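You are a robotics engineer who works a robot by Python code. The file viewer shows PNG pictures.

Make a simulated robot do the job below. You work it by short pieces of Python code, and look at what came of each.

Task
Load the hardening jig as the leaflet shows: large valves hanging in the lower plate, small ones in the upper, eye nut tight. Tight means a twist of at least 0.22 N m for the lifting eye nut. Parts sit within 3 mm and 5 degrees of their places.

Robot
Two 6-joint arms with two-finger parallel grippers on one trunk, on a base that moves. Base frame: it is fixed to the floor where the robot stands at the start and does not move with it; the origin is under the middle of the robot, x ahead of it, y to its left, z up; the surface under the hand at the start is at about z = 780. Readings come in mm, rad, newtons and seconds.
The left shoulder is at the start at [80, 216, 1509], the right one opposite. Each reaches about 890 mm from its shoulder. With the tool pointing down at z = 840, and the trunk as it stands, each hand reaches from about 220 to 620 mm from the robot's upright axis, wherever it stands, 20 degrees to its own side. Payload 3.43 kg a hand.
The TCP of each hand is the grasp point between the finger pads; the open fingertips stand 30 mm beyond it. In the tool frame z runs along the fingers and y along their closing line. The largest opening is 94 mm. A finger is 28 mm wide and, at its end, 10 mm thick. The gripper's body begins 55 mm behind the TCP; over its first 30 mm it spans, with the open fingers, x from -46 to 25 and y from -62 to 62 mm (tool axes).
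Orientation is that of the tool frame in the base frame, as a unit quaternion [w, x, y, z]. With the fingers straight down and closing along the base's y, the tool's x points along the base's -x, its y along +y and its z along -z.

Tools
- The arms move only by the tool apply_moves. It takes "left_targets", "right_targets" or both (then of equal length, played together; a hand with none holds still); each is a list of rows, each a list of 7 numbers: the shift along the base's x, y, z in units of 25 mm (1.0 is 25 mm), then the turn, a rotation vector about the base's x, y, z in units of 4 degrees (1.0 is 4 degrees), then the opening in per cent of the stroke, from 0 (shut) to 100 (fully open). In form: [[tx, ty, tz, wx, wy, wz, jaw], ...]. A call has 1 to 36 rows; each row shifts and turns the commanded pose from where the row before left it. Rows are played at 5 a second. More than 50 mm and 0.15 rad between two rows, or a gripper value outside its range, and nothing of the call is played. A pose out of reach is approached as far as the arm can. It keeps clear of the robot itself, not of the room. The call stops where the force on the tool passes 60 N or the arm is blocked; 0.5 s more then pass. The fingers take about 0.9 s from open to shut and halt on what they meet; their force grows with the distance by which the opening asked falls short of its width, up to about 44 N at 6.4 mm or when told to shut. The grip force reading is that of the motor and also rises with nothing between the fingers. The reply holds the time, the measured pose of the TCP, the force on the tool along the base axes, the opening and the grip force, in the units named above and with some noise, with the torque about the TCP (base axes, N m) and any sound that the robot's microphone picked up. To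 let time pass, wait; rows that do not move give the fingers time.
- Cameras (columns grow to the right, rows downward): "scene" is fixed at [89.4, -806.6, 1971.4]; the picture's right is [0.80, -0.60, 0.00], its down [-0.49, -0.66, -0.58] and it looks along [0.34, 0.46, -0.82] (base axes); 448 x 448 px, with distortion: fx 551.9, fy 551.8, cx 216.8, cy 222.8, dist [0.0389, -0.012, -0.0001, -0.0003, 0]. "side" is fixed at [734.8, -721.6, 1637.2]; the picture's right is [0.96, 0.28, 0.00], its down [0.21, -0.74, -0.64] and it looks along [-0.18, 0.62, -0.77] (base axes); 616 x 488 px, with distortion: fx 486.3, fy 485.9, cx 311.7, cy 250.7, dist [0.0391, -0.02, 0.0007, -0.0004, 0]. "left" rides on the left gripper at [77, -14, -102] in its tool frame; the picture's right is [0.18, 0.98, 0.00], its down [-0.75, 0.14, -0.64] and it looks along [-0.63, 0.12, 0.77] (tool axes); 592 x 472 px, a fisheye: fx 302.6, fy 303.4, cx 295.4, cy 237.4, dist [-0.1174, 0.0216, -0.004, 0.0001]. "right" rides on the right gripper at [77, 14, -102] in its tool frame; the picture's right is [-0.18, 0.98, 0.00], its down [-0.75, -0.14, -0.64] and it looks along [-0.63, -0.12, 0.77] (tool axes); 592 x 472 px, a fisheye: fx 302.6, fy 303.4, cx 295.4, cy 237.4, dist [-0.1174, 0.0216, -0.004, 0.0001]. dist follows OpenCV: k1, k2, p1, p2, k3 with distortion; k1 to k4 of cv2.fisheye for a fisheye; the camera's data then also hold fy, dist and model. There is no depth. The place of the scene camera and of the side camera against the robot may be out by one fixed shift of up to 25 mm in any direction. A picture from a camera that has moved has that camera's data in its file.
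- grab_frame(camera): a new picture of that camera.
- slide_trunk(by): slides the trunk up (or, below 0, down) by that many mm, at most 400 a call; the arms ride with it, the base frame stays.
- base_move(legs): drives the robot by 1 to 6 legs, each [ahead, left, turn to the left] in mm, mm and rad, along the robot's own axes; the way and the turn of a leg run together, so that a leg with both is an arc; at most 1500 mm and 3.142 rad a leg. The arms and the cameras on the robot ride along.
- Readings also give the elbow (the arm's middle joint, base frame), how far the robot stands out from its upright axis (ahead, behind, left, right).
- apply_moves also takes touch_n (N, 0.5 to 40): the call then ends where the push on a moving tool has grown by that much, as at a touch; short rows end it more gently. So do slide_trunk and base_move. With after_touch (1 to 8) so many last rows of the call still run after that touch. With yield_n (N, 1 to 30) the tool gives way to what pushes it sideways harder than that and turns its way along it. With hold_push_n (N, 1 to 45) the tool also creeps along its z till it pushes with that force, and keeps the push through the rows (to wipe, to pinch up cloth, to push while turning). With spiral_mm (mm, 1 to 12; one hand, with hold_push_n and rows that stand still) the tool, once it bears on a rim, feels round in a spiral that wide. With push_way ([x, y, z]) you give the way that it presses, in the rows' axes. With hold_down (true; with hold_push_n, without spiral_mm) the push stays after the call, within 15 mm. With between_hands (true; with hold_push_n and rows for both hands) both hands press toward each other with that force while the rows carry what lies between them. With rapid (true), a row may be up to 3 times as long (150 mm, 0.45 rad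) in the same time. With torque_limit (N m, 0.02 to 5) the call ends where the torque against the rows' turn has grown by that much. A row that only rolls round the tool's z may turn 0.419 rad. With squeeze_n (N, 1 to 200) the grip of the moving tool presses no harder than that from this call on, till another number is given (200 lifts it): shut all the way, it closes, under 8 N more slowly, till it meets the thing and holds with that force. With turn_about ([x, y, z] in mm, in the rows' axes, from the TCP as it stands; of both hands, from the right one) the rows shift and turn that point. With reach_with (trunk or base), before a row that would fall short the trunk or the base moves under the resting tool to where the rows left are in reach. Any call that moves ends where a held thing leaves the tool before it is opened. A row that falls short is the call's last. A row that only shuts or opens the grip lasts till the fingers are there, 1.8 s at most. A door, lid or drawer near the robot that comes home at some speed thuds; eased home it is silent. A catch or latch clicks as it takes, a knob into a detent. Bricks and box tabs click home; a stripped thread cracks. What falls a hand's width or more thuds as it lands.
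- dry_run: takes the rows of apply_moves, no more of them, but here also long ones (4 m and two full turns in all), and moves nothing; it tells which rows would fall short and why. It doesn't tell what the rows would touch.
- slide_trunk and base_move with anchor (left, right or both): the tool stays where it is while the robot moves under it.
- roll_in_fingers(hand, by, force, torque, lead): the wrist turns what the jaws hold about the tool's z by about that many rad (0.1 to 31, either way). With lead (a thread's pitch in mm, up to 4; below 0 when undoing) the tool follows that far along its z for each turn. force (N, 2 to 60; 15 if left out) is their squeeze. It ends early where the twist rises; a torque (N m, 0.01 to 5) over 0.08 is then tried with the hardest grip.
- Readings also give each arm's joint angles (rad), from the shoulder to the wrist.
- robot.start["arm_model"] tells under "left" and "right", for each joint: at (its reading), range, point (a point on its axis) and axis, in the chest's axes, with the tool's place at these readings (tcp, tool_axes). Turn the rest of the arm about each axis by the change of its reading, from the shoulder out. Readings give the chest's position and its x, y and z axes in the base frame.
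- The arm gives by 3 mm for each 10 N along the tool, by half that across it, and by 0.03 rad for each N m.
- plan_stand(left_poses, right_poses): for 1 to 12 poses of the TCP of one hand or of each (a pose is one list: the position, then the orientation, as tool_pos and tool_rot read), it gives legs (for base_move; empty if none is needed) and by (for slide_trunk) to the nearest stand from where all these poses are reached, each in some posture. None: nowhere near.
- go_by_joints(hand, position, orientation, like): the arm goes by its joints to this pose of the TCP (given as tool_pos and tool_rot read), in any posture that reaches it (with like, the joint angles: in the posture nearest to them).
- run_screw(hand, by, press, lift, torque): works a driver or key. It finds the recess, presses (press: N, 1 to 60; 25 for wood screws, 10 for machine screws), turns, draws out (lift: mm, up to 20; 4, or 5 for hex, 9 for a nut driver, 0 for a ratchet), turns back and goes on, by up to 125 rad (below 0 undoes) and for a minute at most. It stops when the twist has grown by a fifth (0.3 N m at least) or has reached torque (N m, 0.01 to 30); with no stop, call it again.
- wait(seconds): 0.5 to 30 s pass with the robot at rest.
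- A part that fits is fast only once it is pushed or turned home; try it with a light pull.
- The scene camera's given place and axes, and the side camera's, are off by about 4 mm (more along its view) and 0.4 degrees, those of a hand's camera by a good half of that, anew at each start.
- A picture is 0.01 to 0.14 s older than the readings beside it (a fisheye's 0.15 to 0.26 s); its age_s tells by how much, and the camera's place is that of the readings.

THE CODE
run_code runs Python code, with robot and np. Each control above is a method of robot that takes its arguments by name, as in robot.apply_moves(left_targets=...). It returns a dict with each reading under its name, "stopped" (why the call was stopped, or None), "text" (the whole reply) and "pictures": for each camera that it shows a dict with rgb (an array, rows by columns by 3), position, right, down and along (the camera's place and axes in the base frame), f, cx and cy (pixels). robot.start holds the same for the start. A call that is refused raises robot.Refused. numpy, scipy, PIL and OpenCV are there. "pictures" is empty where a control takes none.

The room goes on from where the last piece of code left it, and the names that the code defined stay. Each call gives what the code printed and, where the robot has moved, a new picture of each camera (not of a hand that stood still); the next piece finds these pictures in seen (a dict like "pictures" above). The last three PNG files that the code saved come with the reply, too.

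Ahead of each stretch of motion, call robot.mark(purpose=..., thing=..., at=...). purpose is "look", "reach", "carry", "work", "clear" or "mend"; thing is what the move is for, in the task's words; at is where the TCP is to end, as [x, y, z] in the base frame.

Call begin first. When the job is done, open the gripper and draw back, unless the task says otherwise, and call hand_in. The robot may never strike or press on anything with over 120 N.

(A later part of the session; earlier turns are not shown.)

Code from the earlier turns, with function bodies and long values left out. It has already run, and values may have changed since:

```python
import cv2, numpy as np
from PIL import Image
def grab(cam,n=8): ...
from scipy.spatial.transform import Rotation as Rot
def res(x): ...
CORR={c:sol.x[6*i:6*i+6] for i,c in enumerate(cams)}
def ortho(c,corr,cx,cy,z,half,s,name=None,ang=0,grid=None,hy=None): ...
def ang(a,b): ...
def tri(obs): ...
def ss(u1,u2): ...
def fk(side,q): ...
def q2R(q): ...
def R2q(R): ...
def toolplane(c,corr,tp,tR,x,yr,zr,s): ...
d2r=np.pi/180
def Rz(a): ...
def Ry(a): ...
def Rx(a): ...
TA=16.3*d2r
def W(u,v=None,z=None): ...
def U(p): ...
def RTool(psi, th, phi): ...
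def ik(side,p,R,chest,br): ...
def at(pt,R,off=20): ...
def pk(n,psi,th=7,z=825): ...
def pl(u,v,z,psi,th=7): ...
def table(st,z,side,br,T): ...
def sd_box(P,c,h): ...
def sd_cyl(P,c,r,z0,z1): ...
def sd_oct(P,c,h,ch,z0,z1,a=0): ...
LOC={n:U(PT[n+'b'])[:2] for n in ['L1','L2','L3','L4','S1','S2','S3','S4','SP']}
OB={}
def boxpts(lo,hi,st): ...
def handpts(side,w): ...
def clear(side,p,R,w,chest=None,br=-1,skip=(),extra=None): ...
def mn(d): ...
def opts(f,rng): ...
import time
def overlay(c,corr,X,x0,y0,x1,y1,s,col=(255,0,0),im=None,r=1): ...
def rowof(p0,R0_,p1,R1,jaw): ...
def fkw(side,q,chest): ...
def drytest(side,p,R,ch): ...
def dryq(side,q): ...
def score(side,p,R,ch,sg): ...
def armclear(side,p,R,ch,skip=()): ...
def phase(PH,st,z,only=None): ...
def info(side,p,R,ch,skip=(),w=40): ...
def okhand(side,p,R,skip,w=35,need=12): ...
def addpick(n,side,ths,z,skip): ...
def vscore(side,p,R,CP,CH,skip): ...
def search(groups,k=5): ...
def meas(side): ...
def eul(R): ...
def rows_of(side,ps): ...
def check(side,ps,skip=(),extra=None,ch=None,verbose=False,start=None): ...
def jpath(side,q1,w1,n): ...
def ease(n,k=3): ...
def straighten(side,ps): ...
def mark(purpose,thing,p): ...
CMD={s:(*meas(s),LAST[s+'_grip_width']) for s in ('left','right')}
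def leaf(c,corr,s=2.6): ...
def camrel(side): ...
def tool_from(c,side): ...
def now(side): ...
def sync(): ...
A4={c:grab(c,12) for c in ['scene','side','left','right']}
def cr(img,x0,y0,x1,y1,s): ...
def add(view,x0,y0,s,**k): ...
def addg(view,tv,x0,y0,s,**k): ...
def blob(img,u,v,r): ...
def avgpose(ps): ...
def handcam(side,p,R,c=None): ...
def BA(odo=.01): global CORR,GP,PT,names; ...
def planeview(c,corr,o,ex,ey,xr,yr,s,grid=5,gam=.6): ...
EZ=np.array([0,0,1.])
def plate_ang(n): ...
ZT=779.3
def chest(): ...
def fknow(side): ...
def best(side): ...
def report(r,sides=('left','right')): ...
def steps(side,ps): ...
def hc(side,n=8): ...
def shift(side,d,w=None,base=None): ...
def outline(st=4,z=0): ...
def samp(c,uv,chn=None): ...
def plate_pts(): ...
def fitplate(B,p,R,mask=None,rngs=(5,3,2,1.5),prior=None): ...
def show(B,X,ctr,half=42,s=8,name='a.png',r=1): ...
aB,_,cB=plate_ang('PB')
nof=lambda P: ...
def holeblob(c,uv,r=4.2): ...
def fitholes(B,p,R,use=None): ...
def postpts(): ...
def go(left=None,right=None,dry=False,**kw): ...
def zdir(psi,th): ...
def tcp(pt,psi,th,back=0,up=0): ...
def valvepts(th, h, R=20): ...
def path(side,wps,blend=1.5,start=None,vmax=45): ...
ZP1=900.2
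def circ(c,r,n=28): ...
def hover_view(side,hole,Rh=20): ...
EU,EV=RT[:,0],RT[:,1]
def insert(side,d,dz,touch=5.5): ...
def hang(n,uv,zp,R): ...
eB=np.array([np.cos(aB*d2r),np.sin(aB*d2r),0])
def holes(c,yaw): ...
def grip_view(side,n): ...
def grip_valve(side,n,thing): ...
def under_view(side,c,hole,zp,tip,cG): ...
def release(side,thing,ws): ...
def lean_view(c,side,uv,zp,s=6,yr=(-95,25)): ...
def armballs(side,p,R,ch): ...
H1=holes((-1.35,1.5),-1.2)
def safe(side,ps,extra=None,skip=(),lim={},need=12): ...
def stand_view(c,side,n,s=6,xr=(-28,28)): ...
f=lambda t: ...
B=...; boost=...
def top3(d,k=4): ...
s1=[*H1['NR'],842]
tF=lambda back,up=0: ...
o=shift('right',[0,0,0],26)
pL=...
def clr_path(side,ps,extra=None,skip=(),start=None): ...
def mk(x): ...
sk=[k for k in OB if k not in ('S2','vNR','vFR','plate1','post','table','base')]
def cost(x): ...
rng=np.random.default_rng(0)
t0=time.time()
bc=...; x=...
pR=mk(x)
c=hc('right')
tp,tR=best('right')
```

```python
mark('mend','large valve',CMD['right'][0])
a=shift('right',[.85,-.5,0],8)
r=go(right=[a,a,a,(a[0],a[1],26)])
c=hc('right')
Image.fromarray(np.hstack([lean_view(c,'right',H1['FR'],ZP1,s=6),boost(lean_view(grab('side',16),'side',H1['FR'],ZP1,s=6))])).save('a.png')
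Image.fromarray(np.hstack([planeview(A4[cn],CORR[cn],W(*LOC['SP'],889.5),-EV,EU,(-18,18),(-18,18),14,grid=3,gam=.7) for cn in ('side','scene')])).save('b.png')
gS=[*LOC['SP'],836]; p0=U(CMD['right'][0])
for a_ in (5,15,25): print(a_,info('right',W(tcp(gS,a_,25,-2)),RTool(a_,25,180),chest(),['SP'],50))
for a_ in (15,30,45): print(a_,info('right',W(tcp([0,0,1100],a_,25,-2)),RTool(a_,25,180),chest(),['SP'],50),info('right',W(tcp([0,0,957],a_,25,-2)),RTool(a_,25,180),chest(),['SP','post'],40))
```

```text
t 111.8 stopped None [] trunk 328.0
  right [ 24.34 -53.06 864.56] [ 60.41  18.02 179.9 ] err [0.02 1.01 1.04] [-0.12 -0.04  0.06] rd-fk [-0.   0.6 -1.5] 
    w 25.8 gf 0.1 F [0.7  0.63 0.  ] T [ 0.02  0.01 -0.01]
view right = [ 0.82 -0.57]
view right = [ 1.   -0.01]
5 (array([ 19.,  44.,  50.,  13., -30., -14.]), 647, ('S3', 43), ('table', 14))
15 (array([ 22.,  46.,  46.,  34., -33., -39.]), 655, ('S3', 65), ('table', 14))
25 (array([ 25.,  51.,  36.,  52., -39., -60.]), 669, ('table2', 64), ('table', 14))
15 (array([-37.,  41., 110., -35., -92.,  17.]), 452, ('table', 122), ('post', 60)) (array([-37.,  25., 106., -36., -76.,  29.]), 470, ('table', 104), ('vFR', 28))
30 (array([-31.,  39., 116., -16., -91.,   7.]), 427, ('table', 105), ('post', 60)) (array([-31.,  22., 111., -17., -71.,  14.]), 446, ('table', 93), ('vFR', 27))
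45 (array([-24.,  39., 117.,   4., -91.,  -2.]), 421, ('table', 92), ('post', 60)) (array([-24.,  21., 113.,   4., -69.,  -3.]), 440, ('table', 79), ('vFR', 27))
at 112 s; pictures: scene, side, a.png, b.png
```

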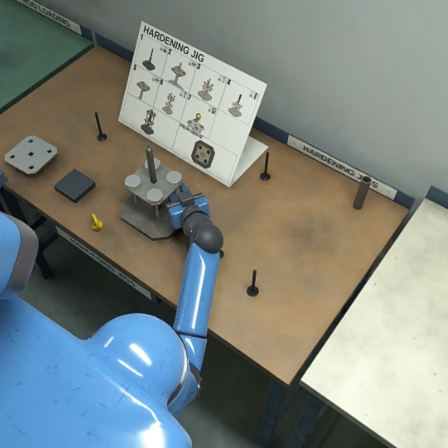

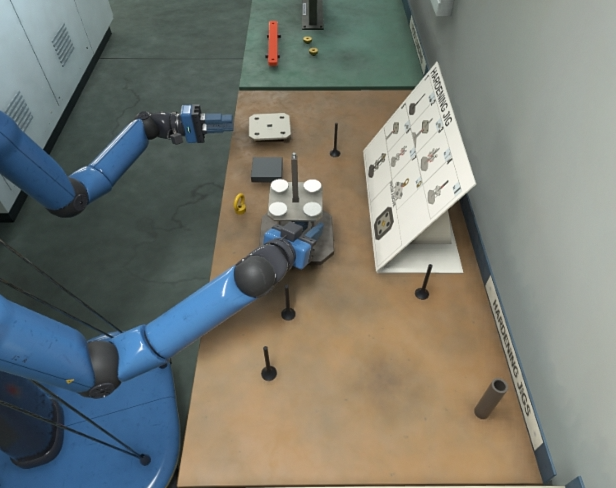

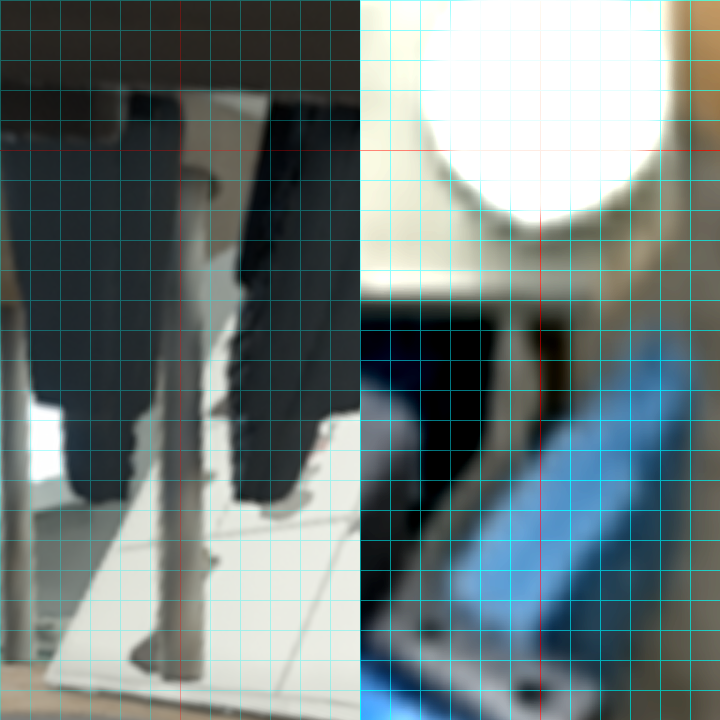

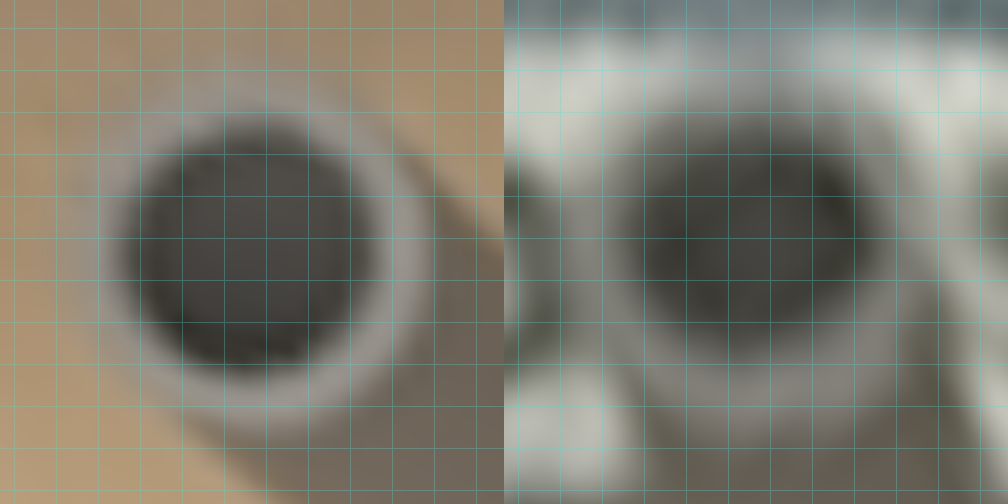

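```python
pR=path('right',[(2.5,tcp([*H1['FR'],840],66,29,30,14)+[2,0,0],[66,29,-180],None),(3,[105,-105,885],[58,31,-180],None),(6,tcp(gS,17,26,60,35),[19,27,-180],50),(2,tcp(gS,15,25,22,3),[15,25,-180],None),(2,tcp(gS,15,25,-2),None,None)])
safe('right',pR,lim={'vFR':5,'plate1':7,'S2':10,'post':10})
mark('reach','spacer',pR[-1][0]); r=go(right=pR)
c=grip_view('right','SP')
B={c_:grab(c_,16) for c_ in ('scene','side')}; BSP=B
Image.fromarray(boost(np.hstack([lean_view(B[cn],cn,H1[n],ZP1,s=4,yr=(-105,25)) for cn,n in (('side','NR'),('side','FR'),('scene','FR'),('scene','NR'),('scene','NL'))]),50,170)).save('a.png')
```

```text
right 20 rows; min [ -9.  15.  46.  31. -70. -40.] max [ 25.  46. 100.  42. -33. -34.] step [4. 3. 7. 1. 6. 2.] D 494 655 j2m 57
   hand [('S2', -3, 5), ('vFR', 4, 3), ('plate1', 10, 0), ('SP', 12, 18)] arm [('S3', 13, 8), ('S2', 32, 0), ('table', 34, 4), ('table2', 59, 14)]
   max step 43.3 mm 0.080 rad
Traceback (most recent call last):
  File "code75", line 3, in <module>
    safe('right',pR,lim={'vFR':5,'plate1':7,'S2':10,'post':10})
    ~~~~^^^^^^^^^^^^^^^^^^^^^^^^^^^^^^^^^^^^^^^^^^^^^^^^^^^^^^^
  File "code59", line 12, in safe
    if bad or len(ps)>36: raise RuntimeError('too close: %s, rows %d'%(bad,len(ps)))
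                          ^^^^^^^^^^^^^^^^^^^^^^^^^^^^^^^^^^^^^^^^^^^^^^^^^^^^^^^^^^
RuntimeError: too close: {'vFR': 4.3, 'S2': -2.8, 'SP': 11.5}, rows 20
at 112 s; pictures: none, as the robot has not moved
```

```python
def optimise(side,mk,x,want,need=14,T=18,extra=None,sig=None,first=0):
    x=np.array(x,float); sig=np.ones(len(x)) if sig is None else np.array(sig,float); ch=chest()
    d0=clr_path(side,mk(x),extra=extra); a0={}
    for p,R,w in mk(x):
        for k,v in armclear(side,p,R,ch).items(): a0[k]=min(v,a0.get(k,1e9))
    sk=[k for k,v in d0.items() if v>45]; ska=[k for k,v in a0.items() if v>50]; x0=x.copy()
    def cost(x):
        ps=mk(x); d=clr_path(side,ps,skip=sk,extra=extra); c_=sum(max(0,want.get(k,need)-v)**2 for k,v in d.items())
        if len(ska)<len(OB): c_+=max(0,22-min(min(armclear(side,p,R,ch,ska).values()) for p,R,w in ps))**2
        return c_+1e-3*(((x-x0)/sig)**2).sum()
    bc=cost(x); t0=time.time()
    while time.time()-t0<T and bc>.05:
        y=x+sig*rng.normal(size=len(x))*rng.choice([.5,2])*(rng.random(len(x))<.5); cy=cost(y)
        if cy<bc: x,bc=y,cy
    print('opt',x,round(bc,2)); return mk(x)
def mk(x): return path('right',[(3,tcp([*H1['FR'],840],x[0],x[1],x[2],x[3]),[x[0],x[1],-180],None),(3,x[4:7],[x[7],x[8],-180],None),(3,[215,-250,930],[42,30,-180],40),(5,tcp(gS,17,26,60,35),[19,27,-180],52),(2,tcp(gS,15,25,22,3),[15,25,-180],None),(2,tcp(gS,15,25,-2),None,None)])
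pR=optimise('right',mk,[67,31,33,16,100,-95,895,62,34],{'vFR':7,'plate1':9,'post':11,'SP':12,'table':13},sig=[1,1,1,1,4,4,4,2,1])
safe('right',pR,lim={'vFR':5,'plate1':7,'S2':10,'post':10,'SP':10})
mark('reach','spacer',pR[-1][0]); r=go(right=pR)
c=grip_view('right','SP')
B={c_:grab(c_,16) for c_ in ('scene','side')}; BSP=B
Image.fromarray(boost(np.hstack([lean_view(B[cn],cn,H1[n],ZP1,s=4,yr=(-105,25)) for cn,n in (('side','NR'),('side','FR'),('scene','FR'),('scene','NR'),('scene','NL'))]),50,170)).save('a.png')
```

```text
opt [ 66.55  28.74  32.87  14.18 106.72 -97.05 903.42  62.56  33.71] 208.96
right 21 rows; min [ -9.  15.  46.  31. -75. -41.] max [ 25.  46. 101.  42. -33. -34.] step [3. 5. 7. 1. 6. 2.] D 492 655 j2m 58
   hand [('S2', 0, 5), ('vFR', 5, 4), ('plate1', 10, 0), ('SP', 13, 19)] arm [('S3', 25, 9), ('S2', 32, 0), ('table', 36, 4)]
   max step 44.4 mm 0.085 rad
Traceback (most recent call last):
  File "code76", line 19, in <module>
    safe('right',pR,lim={'vFR':5,'plate1':7,'S2':10,'post':10,'SP':10})
    ~~~~^^^^^^^^^^^^^^^^^^^^^^^^^^^^^^^^^^^^^^^^^^^^^^^^^^^^^^^^^^^^^^^
  File "code59", line 12, in safe
    if bad or len(ps)>36: raise RuntimeError('too close: %s, rows %d'%(bad,len(ps)))
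                          ^^^^^^^^^^^^^^^^^^^^^^^^^^^^^^^^^^^^^^^^^^^^^^^^^^^^^^^^^^
RuntimeError: too close: {'S2': -3.5}, rows 21
at 112 s; pictures: none, as the robot has not moved
```

```python
def mk(x): return path('right',[(3,tcp([*H1['FR'],840],x[0],x[1],x[2],x[3]),[x[0],x[1],-180],None),(4,x[4:7],[x[7],x[8],-180],None),(2,x[9:12],[54,30,-180],None),(3,[215,-250,935],[42,30,-180],40),(5,tcp(gS,17,26,60,35),[19,27,-180],52),(2,tcp(gS,15,25,22,3),[15,25,-180],None),(2,tcp(gS,15,25,-2),None,None)])
pR=optimise('right',mk,[60,24,28,16,70,-78,885,58,28,140,-110,935],{'vFR':7,'plate1':9,'post':11,'SP':12,'table':13},sig=[1,1,1,1,3,3,3,2,1,4,4,4])
check('right',pR); steps('right',pR)
```

```text
opt [  55.37   23.72   24.63   20.08   68.03  -69.35  891.63   42.85   32.24  136.25 -112.45  946.69] 229.18
right 24 rows; min [-12.  13.  46.  15. -72. -39.] max [ 25.  46. 105.  41. -33. -15.] step [5. 5. 7. 8. 6. 7.] D 474 655 j2m 58
   hand [('vFR', -3, 4), ('plate1', -2, 6), ('SP', 13, 22), ('vNR', 13, 5)] arm [('S3', 31, 12), ('S2', 33, 0), ('table', 39, 0), ('table2', 60, 18)]
   max step 43.5 mm 0.078 rad
at 112 s; pictures: none, as the robot has not moved
```

```python
sk=[k for k in OB if k not in ('S2','vNR','vFR','plate1','post','table','base')]
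for psi,th,z in ((60,20,858),(60,30,856),(70,31,854),(80,31,854)):
    print(psi,th,z)
    for back in (20,30,40):
        row=[]
        for latr in (-15,0,15,30,45,60,80,100):
            p=tcp([*H1['FR'],z],psi,th,back)+latr*zdir(psi-90,0)
            k,v=mn(clear('right',W(p),RTool(psi,th,180),26,skip=sk)); row.append('%6s%3d'%(k,v))
        print('  ',back,' '.join(row))
p=W(tcp([*H1['FR'],854],66,30,33)+45*zdir(-24,0)); R=RTool(66,30,180); H=handpts('right',26); d=OB['S2'](U(H@R.T+p)); print(H[d.argmin()],d.min())
```

```text
60 20 858
   20    vFR  0    vFR  9    vFR  0     S2  0     S2 -3     S2 -2     S2 -2     S2 18
   30    vFR 10     S2 12     S2  2     S2 -1     S2 -3     S2 -3     S2 -2     S2 12
   40     S2  4     S2  2     S2  0     S2 -1     S2 -3     S2 -4     S2 -2     S2  3
60 30 856
   20    vFR -1 plate1  8    vFR -1    vFR  3     S2 -3     S2 -2     S2 -2     S2 18
   30    vFR  9 plate1 13    vFR  9    vFR 10     S2 -3     S2 -3     S2 -2     S2 18
   40 plate1 14 plate1 18     S2 17     S2 10     S2 -3     S2 -2     S2 -2     S2 18
70 31 854
   20    vFR -1    vFR  8     S2 -2     S2 -3     S2 -2     S2  9     S2 29  table 47
   30    vFR  9     S2  9     S2 -2     S2 -3     S2 -2     S2  9     S2 29     S2 42
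   40    vFR 18     S2  9     S2 -2     S2 -3     S2 -2     S2  9     S2 27     S2 37
80 31 854
   20    vFR -1     S2 -2     S2 -3    vFR  3    vFR 17 plate1 28 plate1 42  table 47
   30     S2  0     S2 -1     S2 -4    vFR 10    vFR 21 plate1 33   base 46  table 47
   40     S2  0     S2 -2     S2 -3     S2 11     S2 26     S2 32     S2 46  table 47
[  70.   14. -112.] -0.40605048425373447
at 112 s; pictures: none, as the robot has not moved
```

```python
pR=path('right',[(2,tcp([*H1['FR'],857],59,25,28),[59,25,-180],None),(2,tcp([*H1['FR'],860],57,30,62),[57,30,-180],None),(2.5,tcp([*H1['FR'],945],57,30,72),[57,30,-180],None),(5,[200,-255,945],[42,30,-180],40),(5,tcp(gS,17,26,60,35),[19,27,-180],52),(2,tcp(gS,15,25,22,3),[15,25,-180],None),(2,tcp(gS,15,25,-2),None,None)])
safe('right',pR,lim={'vFR':5,'plate1':7,'S2':12,'post':10,'SP':10})
mark('reach','spacer',pR[-1][0]); r=go(right=pR)
c=grip_view('right','SP')
B={c_:grab(c_,16) for c_ in ('scene','side')}; BSP=B
Image.fromarray(boost(np.hstack([lean_view(B[cn],cn,H1[n],ZP1,s=4,yr=(-105,25)) for cn,n in (('side','NR'),('side','FR'),('scene','FR'),('scene','NR'),('scene','NL'))]),50,170)).save('a.png')
```

```text
right 23 rows; min [ -9.  12.  46.  28. -83. -39.] max [ 25.  46. 119.  41. -33. -23.] step [4. 4. 7. 4. 6. 3.] D 410 655 j2m 58
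   hand [('plate1', 6, 5), ('vFR', 7, 0), ('SP', 13, 21), ('post', 13, 0)] arm [('S2', 34, 0), ('table', 39, 0), ('S3', 41, 12)]
   max step 44.5 mm 0.080 rad
Traceback (most recent call last):
  File "code79", line 3, in <module>
    safe('right',pR,lim={'vFR':5,'plate1':7,'S2':12,'post':10,'SP':10})
    ~~~~^^^^^^^^^^^^^^^^^^^^^^^^^^^^^^^^^^^^^^^^^^^^^^^^^^^^^^^^^^^^^^^
  File "code59", line 12, in safe
    if bad or len(ps)>36: raise RuntimeError('too close: %s, rows %d'%(bad,len(ps)))
                          ^^^^^^^^^^^^^^^^^^^^^^^^^^^^^^^^^^^^^^^^^^^^^^^^^^^^^^^^^^
RuntimeError: too close: {'plate1': 6.7}, rows 23
at 112 s; pictures: none, as the robot has not moved
```

```python
pR=path('right',[(2,tcp([*H1['FR'],857],59,25,30),[59,25,-180],None),(2,tcp([*H1['FR'],860],57,30,70),[57,30,-180],None),(2.5,tcp([*H1['FR'],945],57,30,80),[57,30,-180],None),(5,[200,-255,945],[42,30,-180],40),(5,tcp(gS,17,26,60,35),[19,27,-180],52),(2,tcp(gS,15,25,22,3),[15,25,-180],None),(2,tcp(gS,15,25,-2),None,None)])
safe('right',pR,lim={'vFR':5,'plate1':7,'S2':12,'post':10,'SP':10})
mark('reach','spacer',pR[-1][0]); r=go(right=pR)
c=grip_view('right','SP')
B={c_:grab(c_,16) for c_ in ('scene','side')}; BSP=B
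Image.fromarray(boost(np.hstack([lean_view(B[cn],cn,H1[n],ZP1,s=4,yr=(-105,25)) for cn,n in (('side','NR'),('side','FR'),('scene','FR'),('scene','NR'),('scene','NL'))]),50,170)).save('a.png')
```

```text
right 23 rows; min [ -9.  11.  46.  29. -83. -39.] max [ 25.  46. 120.  41. -33. -23.] step [4. 4. 7. 4. 6. 3.] D 404 655 j2m 58
   hand [('vFR', 7, 0), ('plate1', 9, 0), ('SP', 13, 21), ('S2', 13, 3)] arm [('S2', 34, 0), ('table', 39, 0), ('S3', 42, 12)]
   max step 44.5 mm 0.080 rad
t 116.9 stopped None [] trunk 328.0
  right [ 320.66 -421.82  844.65] [  15.22   24.96 -179.85] err [-0.79  0.15  0.62] [ 0.14 -0.01  0.16] rd-fk [-0.7 -0.5 -1.8] 
    w 51.6 gf 0.0 F [-0.51 -0.68  0.3 ] T [0.02 0.   0.  ]
stem in tool [-4.28 -0.4  15.59]
view right = [1.   0.09]
view right = [ 1.   -0.01]
view right = [ 0.7  -0.71]
view right = [ 0.74 -0.67]
view right = [ 0.78 -0.63]
at 117 s; pictures: scene, right, side, b.png, a.png
```

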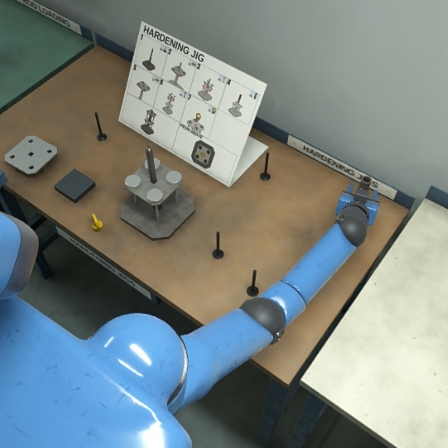

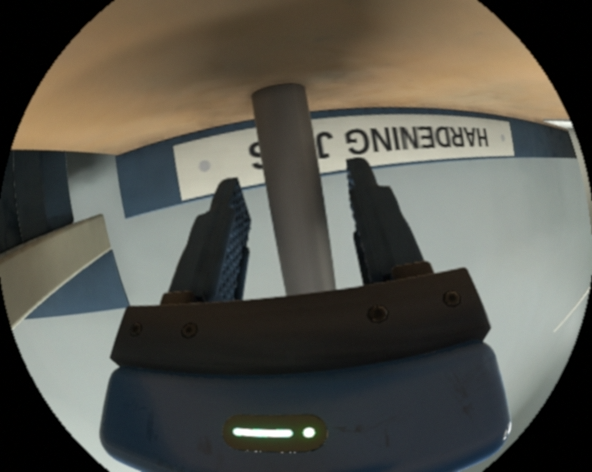

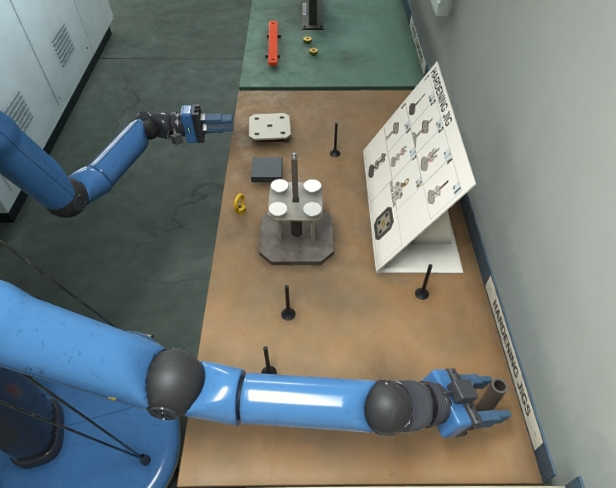

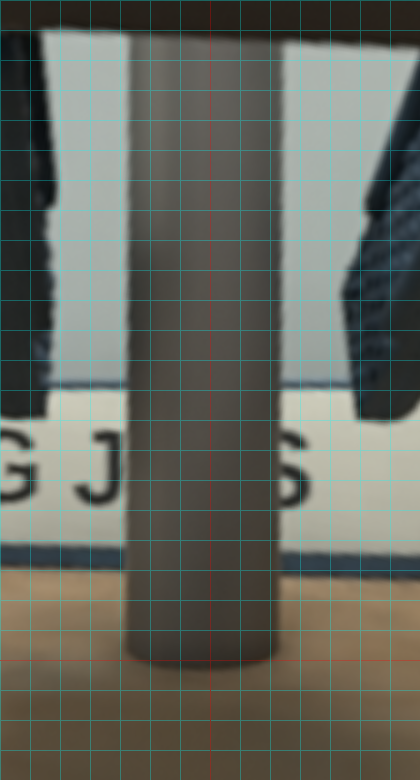

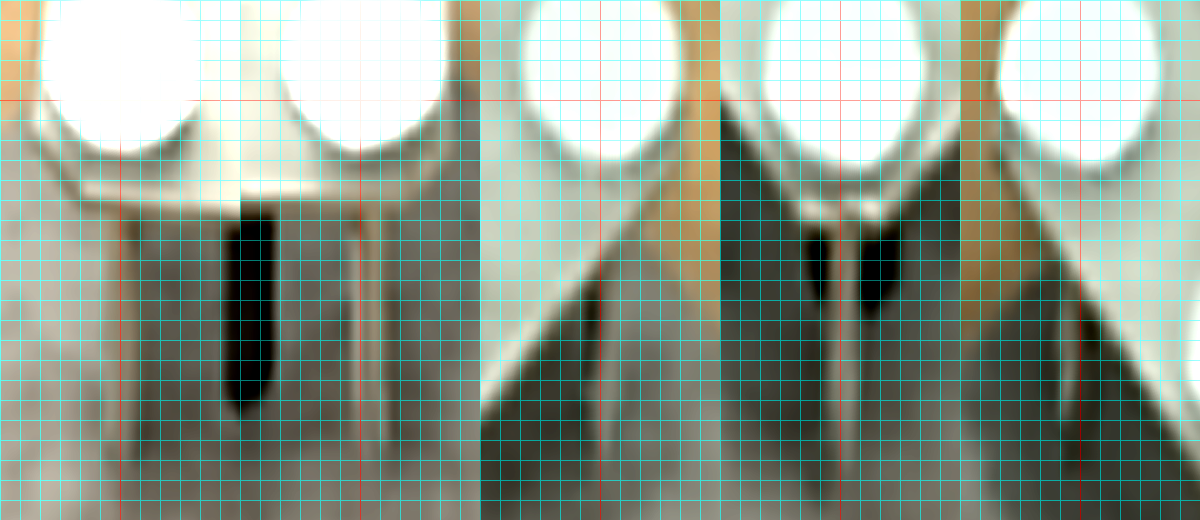

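```python
mark('reach','spacer',CMD['right'][0]); r=go(right=[shift('right',[0,0,0],0)])
assert 21<r['right_grip_width']<28 and r['right_finger_force']>30
OB.pop('SP'); tp,tR=best('right'); SPL=((W(*LOC['SP'],ZT)-tp)@tR,(W(*LOC['SP'],ZT+110)-tp)@tR); cG=hc('right'); print(SPL)
a=np.linspace(0,2*np.pi,16,endpoint=False)
SPX=(np.vstack([circ(W(*LOC['SP'],ZT+z),12.5,16) for z in range(0,111,10)])-tp)@tR
POST=np.array([-.9,1.3]); hS=[*POST,1032+56.7]
p2=path('right',[(3,tcp(gS,15,25,25,90),[15,25,-180],0),(7,tcp([70,-85,1102],30,25),[30,25,-180],0),(3,tcp(hS,35,25,-2,16),[35,25,-180],0),(1.2,tcp(hS,35,25,-2),None,0)],blend=2)
safe('right',p2,extra=SPX,lim={'table':.5,'post':5})
mark('carry','spacer',W(tcp([*POST,957],35,25,-2))); r=go(right=p2)
B={c_:grab(c_,10) for c_ in ('scene','side')}; c=hc('right'); tp,tR=best('right'); bot,top=[tp+tR@(v*[1,0,1]) for v in SPL]; print(U(bot),U(top))
Image.fromarray(np.hstack([lean_view(cc,s,POST,1025,s=8,yr=(-45,65)) for s,cc in (('right',c),('side',B['side']),('scene',B['scene']))])).save('a.png')
```

```text
t 118.3 stopped None [] trunk 328.0
  right [ 320.74 -423.06  845.07] [  15.16   24.81 -179.88] err [-0.7  -1.09  1.04] [ 0.15 -0.15  0.11] rd-fk [-1.  -0.1 -2. ] 
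    w 24.6 gf 43.9 F [0.61 0.66 1.8 ] T [ 0.02 -0.05  0.01]
(array([52.91,  0.71, 42.29]), array([-46.93,   0.92,  -3.87]))
right 20 rows; min [-29.  33.  49. -10. -91. -37.] max [ 23.  45. 117.  33. -35.   5.] step [5. 2. 8. 3. 6. 4.] D 420 650 j2m 66
   hand [('table', 3, 0), ('post', 7, 19), ('wall', 47, 0)] arm [('S3', 57, 7), ('table', 58, 8)]
   max step 43.1 mm 0.028 rad
t 122.6 stopped None [] trunk 328.0
  right [ -12.44   -6.92 1097.38] [ 35.06  25.14 179.98] err [0.93 0.51 0.65] [-0.09  0.11  0.07] rd-fk [ 0.3  0.8 -1.8] 
    w 24.6 gf 44.0 F [ 0.48 -0.87 -2.4 ] T [-0.04  0.02  0.02]
[   0.51    2.15 1031.52] [   1.01    2.54 1141.51]
view right = [ 0.49 -0.87]
view right = [1.   0.04]
view right = [ 0.74 -0.67]
at 123 s; pictures: scene, right, side, a.png
```

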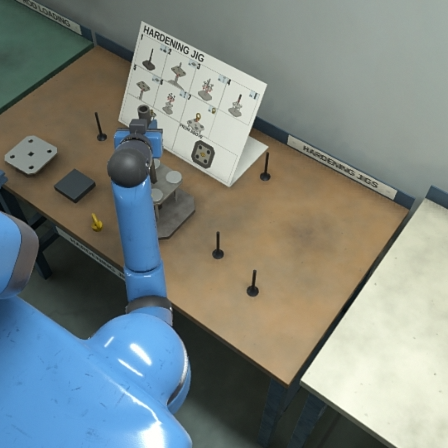

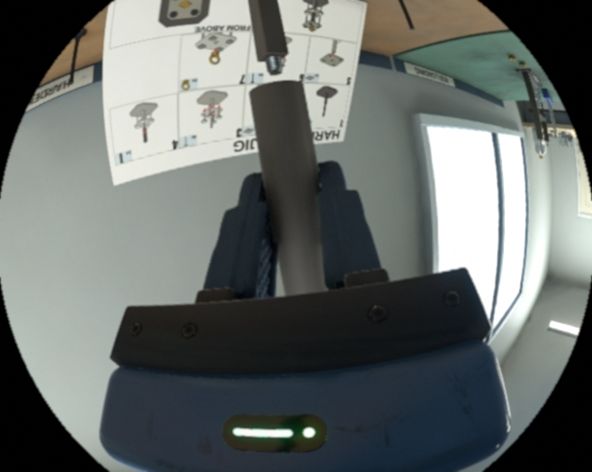

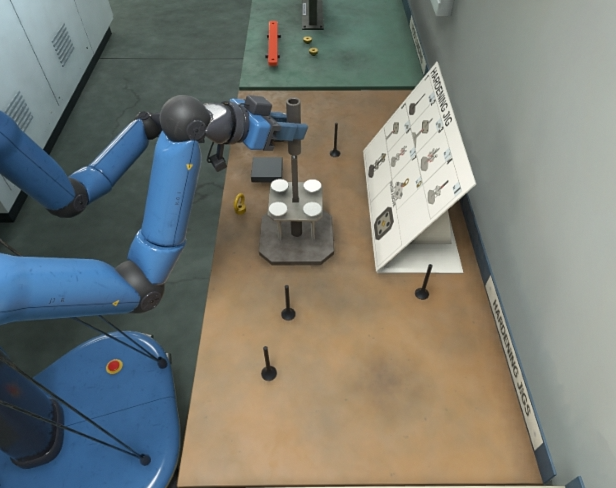

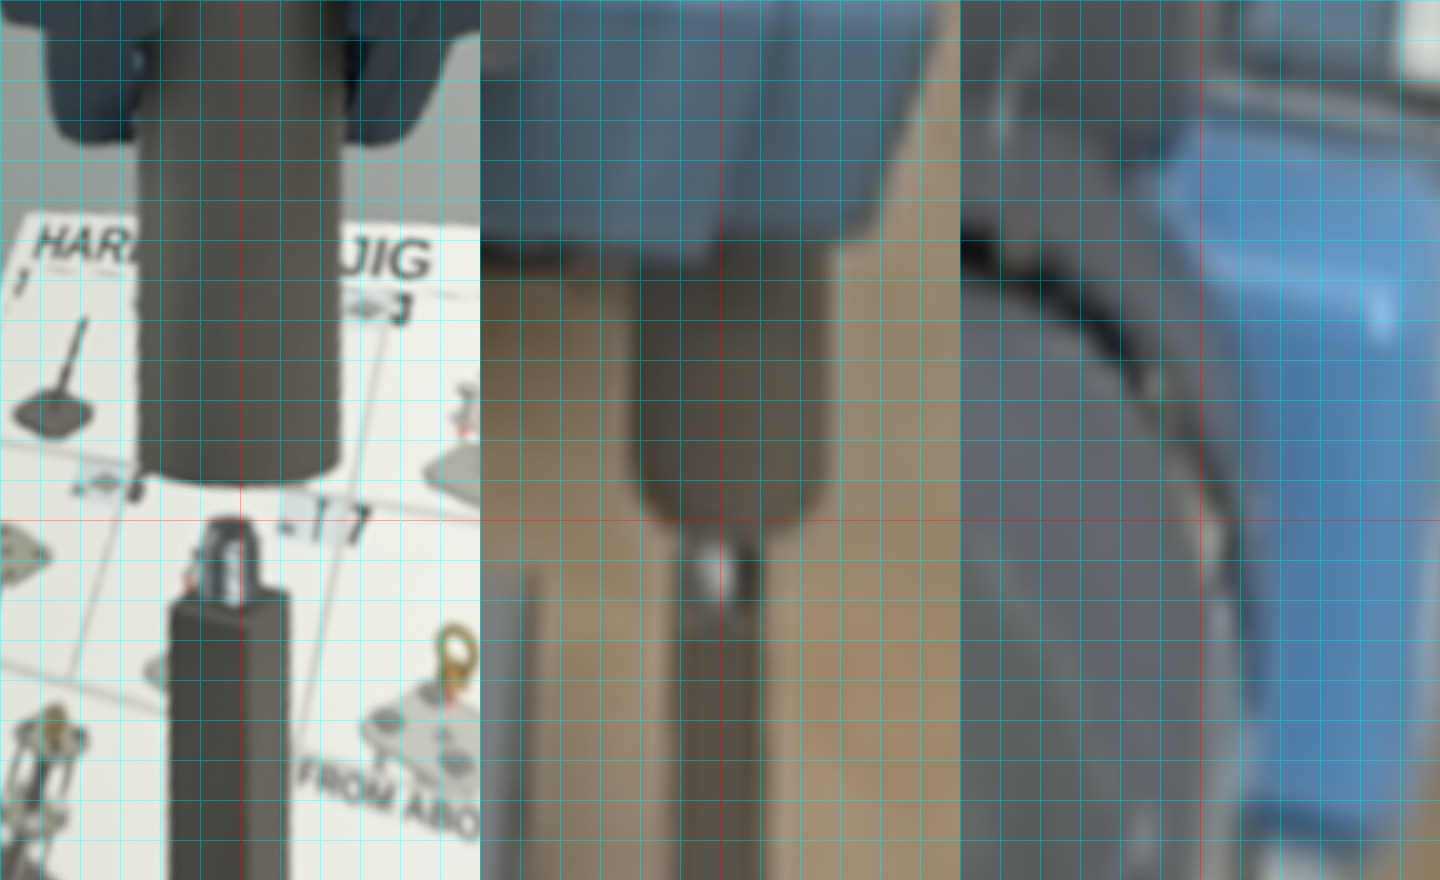

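```python
zs=np.cumsum([4,5,4.5,2.5,2,2,3]+[5]*20+[4,2.5,1.5,1.5,1.5,1.5])
print(zs[-6:])
r=go(right=[shift('right',[-1.65,.5,-z]) for z in zs],touch_n=6)
c=hc('right'); B={c_:grab(c_,10) for c_ in ('scene','side')}; tp,tR=best('right'); bot,top=[tp+tR@(v*[1,0,1]) for v in SPL]; print(U(bot),U(top))
Image.fromarray(np.hstack([lean_view(cc,s,POST,ZP1,s=6,yr=(-20,140)) for s,cc in (('right',c),('side',B['side']))])).save('a.png')
```

```text
[127.  129.5 131.  132.5 134.  135.5]
t 129.0 stopped stopped in row 29 (right hand): the force on the tool changed by as much as was asked; the commanded pose now lies on the row's line, as far along as the tool got ["stopped in row 29 (right hand): the force on the tool changed by as much as was asked; the commanded pose now lies on the row's line, as far along as the tool got"] trunk 328.0
  right [-14.51  -8.05 970.89] [  35.06   25.15 -179.95] err [ 0.5  -1.12 -0.04] [-0.05  0.15  0.04] rd-fk [-0.4  0.6 -2.3] 
    w 24.6 gf 43.9 F [ 0.21  0.36 -1.7 ] T [0.01 0.03 0.05]
NOT COMPLETE
[ -1.61   1.06 905.02] [  -1.03    1.36 1015.02]
view right = [ 0.49 -0.87]
view right = [1.   0.04]
at 129 s; pictures: scene, right, side, a.png
```

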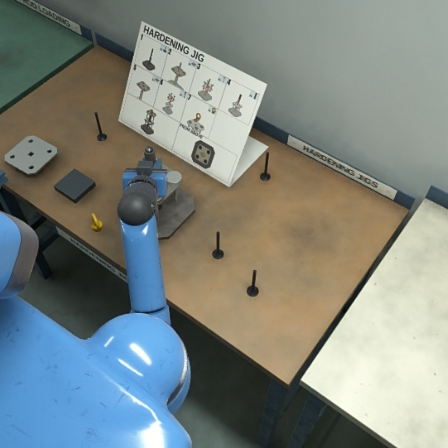

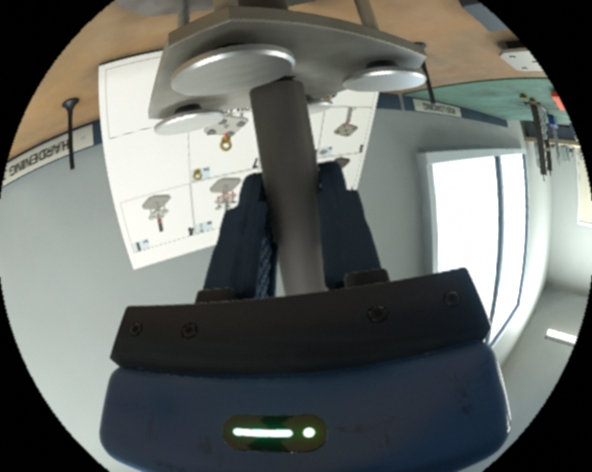

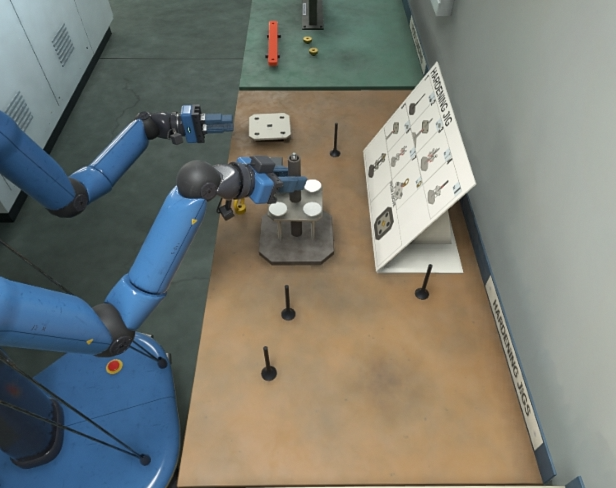

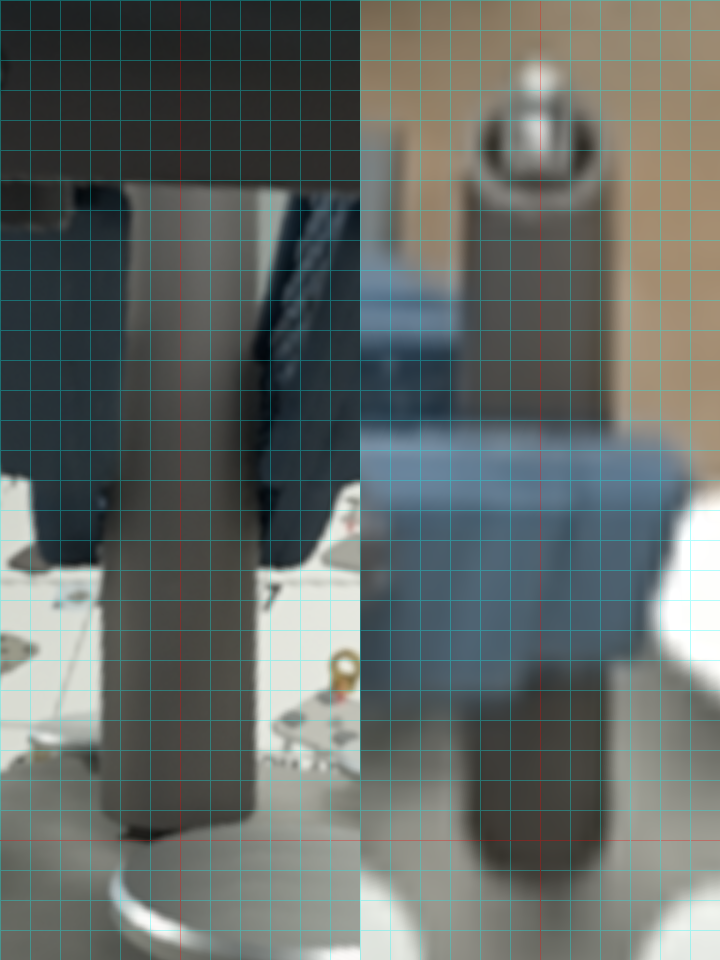

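```python
r=go(right=[shift('right',[0,0,-z]) for z in (2,4,5.3)])
c=hc('right'); cl=hc('left'); RB_=Rz(TA+aB*d2r)
Image.fromarray(lean_view(c,'right',POST,ZP1,s=8,yr=(-20,40))).save('a.png')
Image.fromarray(np.vstack([planeview(cl,CORR['left'],W(cB[0],400.8,800)+RB_@[-d,0,0],-RB_[:,1],EZ,(-20,75),(-30,15),8) for d in (58,40)])).save('b.png'); print(U(best('left')[0]))
```

```text
t 130.0 stopped None [] trunk 328.0
  right [-15.1   -7.47 967.5 ] [ 35.    25.09 179.94] err [-0.08 -0.54  1.87] [-0.1   0.05  0.02] rd-fk [ 0.5 -0.1 -2.8] 
    w 24.6 gf 44.0 F [ 3.41  0.98 -1.6 ] T [ 0.09 -0.24 -0.03]
view right = [ 0.49 -0.87]
[-214.22  392.08  820.63]
at 130 s; pictures: scene, right, side, a.png, b.png
```

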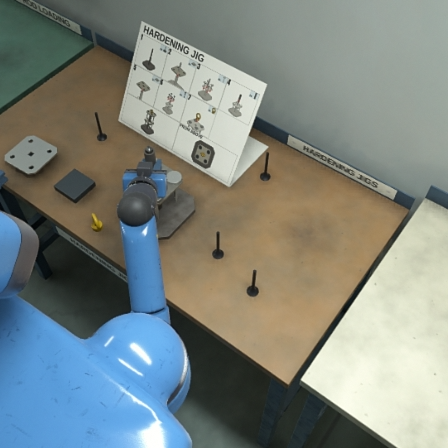

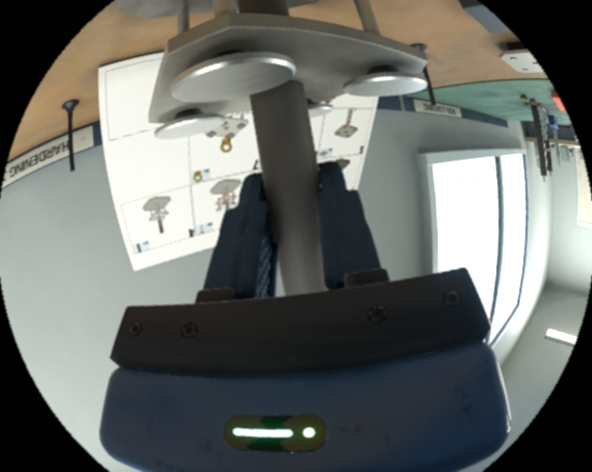

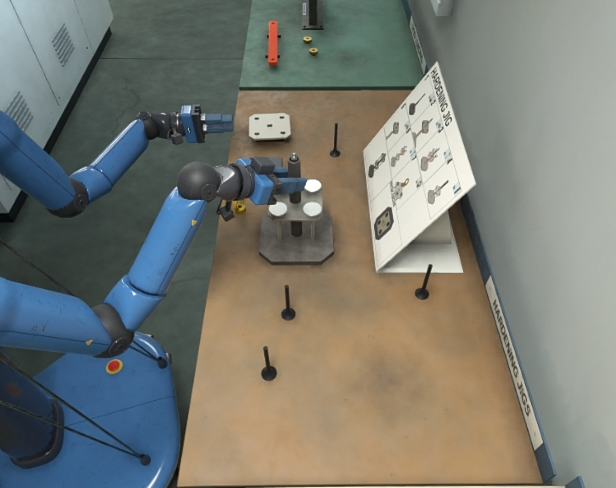

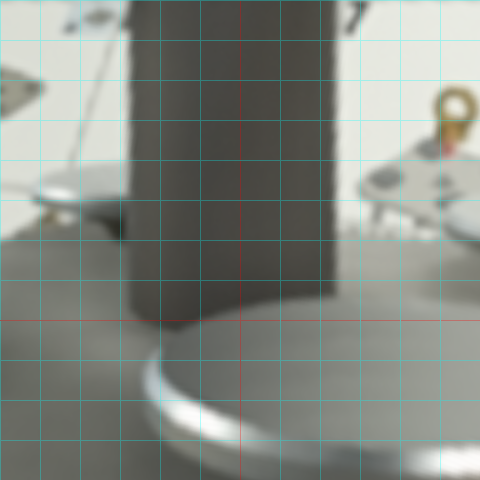

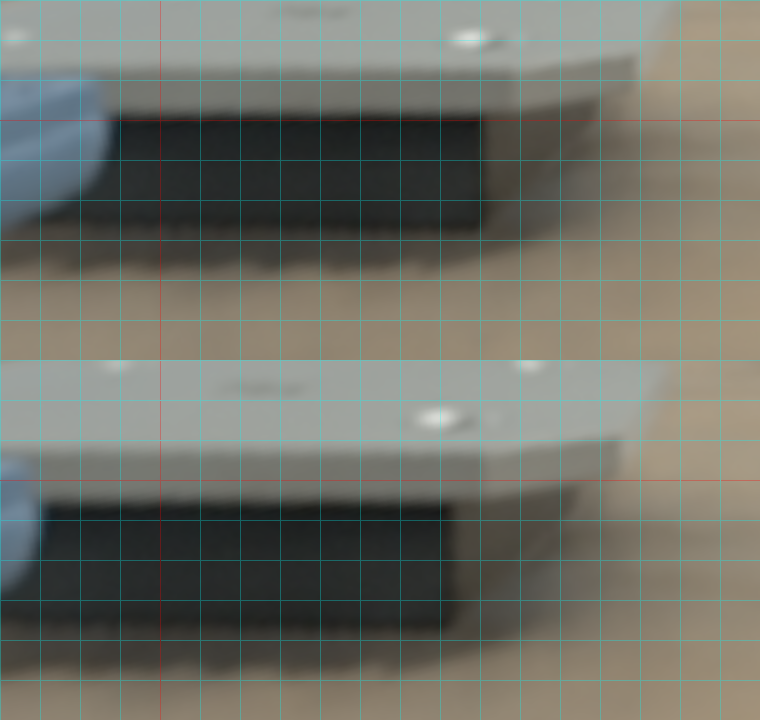

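```python
OB['post']=lambda P:np.minimum(sd_cyl(P,POST,13,791,1010.5),sd_cyl(P,POST,8.5,891,1025))
for n in H1: hang('v'+n,H1[n],ZP1-1,20)
o=shift('right',[0,0,0],50); p0=U(CMD['right'][0]); gS2=[*LOC['S2'],826]; f=lambda t:-180-180*t
pR=[o]+path('right',[(2,p0-42*zdir(35,0)+[0,0,14],[35,25,-180],None),(4,[-60,-90,1005],[24,20,f(.15)],None),(11,tcp(gS2,-10,8,50,100),[-8,10,f(.85)],30),(3,tcp(gS2,-12,6,24,14),[-12,6,f(1)],None),(2,tcp(gS2,-12,6),None,None)],start=o)
safe('right',pR,lim={'post':5,'table':8,'S2':9})
gB=np.array([cB[0],400.8,803.5])-72*eB+[.6,-1,.2]
pL=path('left',[(2.5,gB-34*eB,[aB,0,90],None),(4,gB,None,None)]); safe('left',pL,lim={'table':1,'PB':1.5,'RB':0})
pL=[CMD['left']]*(len(pR)-len(pL))+pL
mark('clear','spacer',o[0]); r=go(right=pR[:1])
mark('reach','upper plate',pL[-1][0]); r=go(pL[1:],pR[1:])
c=grip_view('right','S2'); cl=hc('left'); B={c_:grab(c_,10) for c_ in ('scene','side')}
Image.fromarray(planeview(cl,CORR['left'],W(cB[0],400.8,800)+RB_@[-58,0,0],-RB_[:,1],EZ,(-45,75),(-30,25),6)).save('c.png')
Image.fromarray(np.hstack([lean_view(B['side'],'side',POST,1010,s=6,yr=(-95,25))]+[lean_view(c,'right',H1[n],ZP1,s=6) for n in ('FR','FL')])).save('a.png')
```

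```text
right 29 rows; min [ -37.   -4.  105.  -76.  -77. -109.] max [-29.  22. 132. -11. -62.   8.] step [2. 2. 5. 3. 3. 6.] D 347 474 j2m 45
   hand [('table', 9, 28), ('post', 11, 1), ('S2', 11, 28), ('vNL', 29, 0)] arm [('table', 42, 28)]
   max step 27.5 mm 0.144 rad
left 8 rows; min [ 42.  10.  75.  88. -61.   0.] max [ 48.  15.  85.  90. -55.   5.] step [1. 1. 2. 1. 1. 2.] D 554 585 j2m 23
   hand [('RB', 0, 7), ('PB', 2, 5), ('table', 3, 3)] arm []
   max step 11.7 mm 0.000 rad
Traceback (most recent call last):
  File "code84", line 8, in <module>
    pL=path('left',[(2.5,gB-34*eB,[aB,0,90],None),(4,gB,None,None)]); safe('left',pL,lim={'table':1,'PB':1.5,'RB':0})
                                                                      ~~~~^^^^^^^^^^^^^^^^^^^^^^^^^^^^^^^^^^^^^^^^^^^
  File "code59", line 12, in safe
    if bad or len(ps)>36: raise RuntimeError('too close: %s, rows %d'%(bad,len(ps)))
                          ^^^^^^^^^^^^^^^^^^^^^^^^^^^^^^^^^^^^^^^^^^^^^^^^^^^^^^^^^^
RuntimeError: too close: {'RB': -0.2}, rows 8
at 130 s; pictures: none, as the robot has not moved
```

```python
gB=gB-1*eB
pL=path('left',[(2.5,gB-34*eB,[aB,0,90],None),(4,gB,None,None)])
pL=[CMD['left']]*(len(pR)-len(pL))+pL
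mark('clear','spacer',o[0]); r=go(right=pR[:1])
mark('reach','upper plate',pL[-1][0]); r=go(pL[1:],pR[1:])
c=grip_view('right','S2'); cl=hc('left'); B={c_:grab(c_,10) for c_ in ('scene','side')}
Image.fromarray(planeview(cl,CORR['left'],W(cB[0],400.8,800)+RB_@[-58,0,0],-RB_[:,1],EZ,(-45,75),(-30,25),6)).save('c.png')
Image.fromarray(np.hstack([lean_view(B['side'],'side',POST,1010,s=6,yr=(-95,25))]+[lean_view(c,'right',H1[n],ZP1,s=6) for n in ('FR','FL')])).save('a.png')
```

```text
t 130.8 stopped None [] trunk 328.0
  right [-16.22  -8.6  967.37] [ 35.07  25.07 179.96] err [-1.21 -1.67  1.74] [-0.07  0.04  0.08] rd-fk [-0.3 -0.9 -1.6] 
    w 49.8 gf 0.0 F [ 0.03  0.1  -0.4 ] T [-0.02  0.03 -0.01]
t 136.9 stopped None [] trunk 328.0
  left [-156.52  394.5   803.61] [ 3.92  0.1  90.1 ] err [-0.95 -0.01 -0.09] [ 0.09  0.1  -0.23] rd-fk [-0.1  0.5 -1.8] 
    w 14.6 gf 0.1 F [-0.25 -0.14 -0.2 ] T [ 0.01 -0.    0.02]
  right [ -33.48 -209.52  827.33] [-11.83   5.84   0.11] err [-0.06 -1.14 -0.66] [ 0.07 -0.18  0.16] rd-fk [-0.8  0.2 -2. ] 
    w 29.8 gf 0.1 F [ 0.07 -0.12  0.1 ] T [ 0.02 -0.03 -0.02]
stem in tool [-0.78 -1.07 18.9 ]
view right = [1.   0.04]
view right = [ 0.73 -0.69]
view right = [ 0.83 -0.56]
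at 137 s; pictures: scene, right, left, side, b.png, c.png, a.png
```

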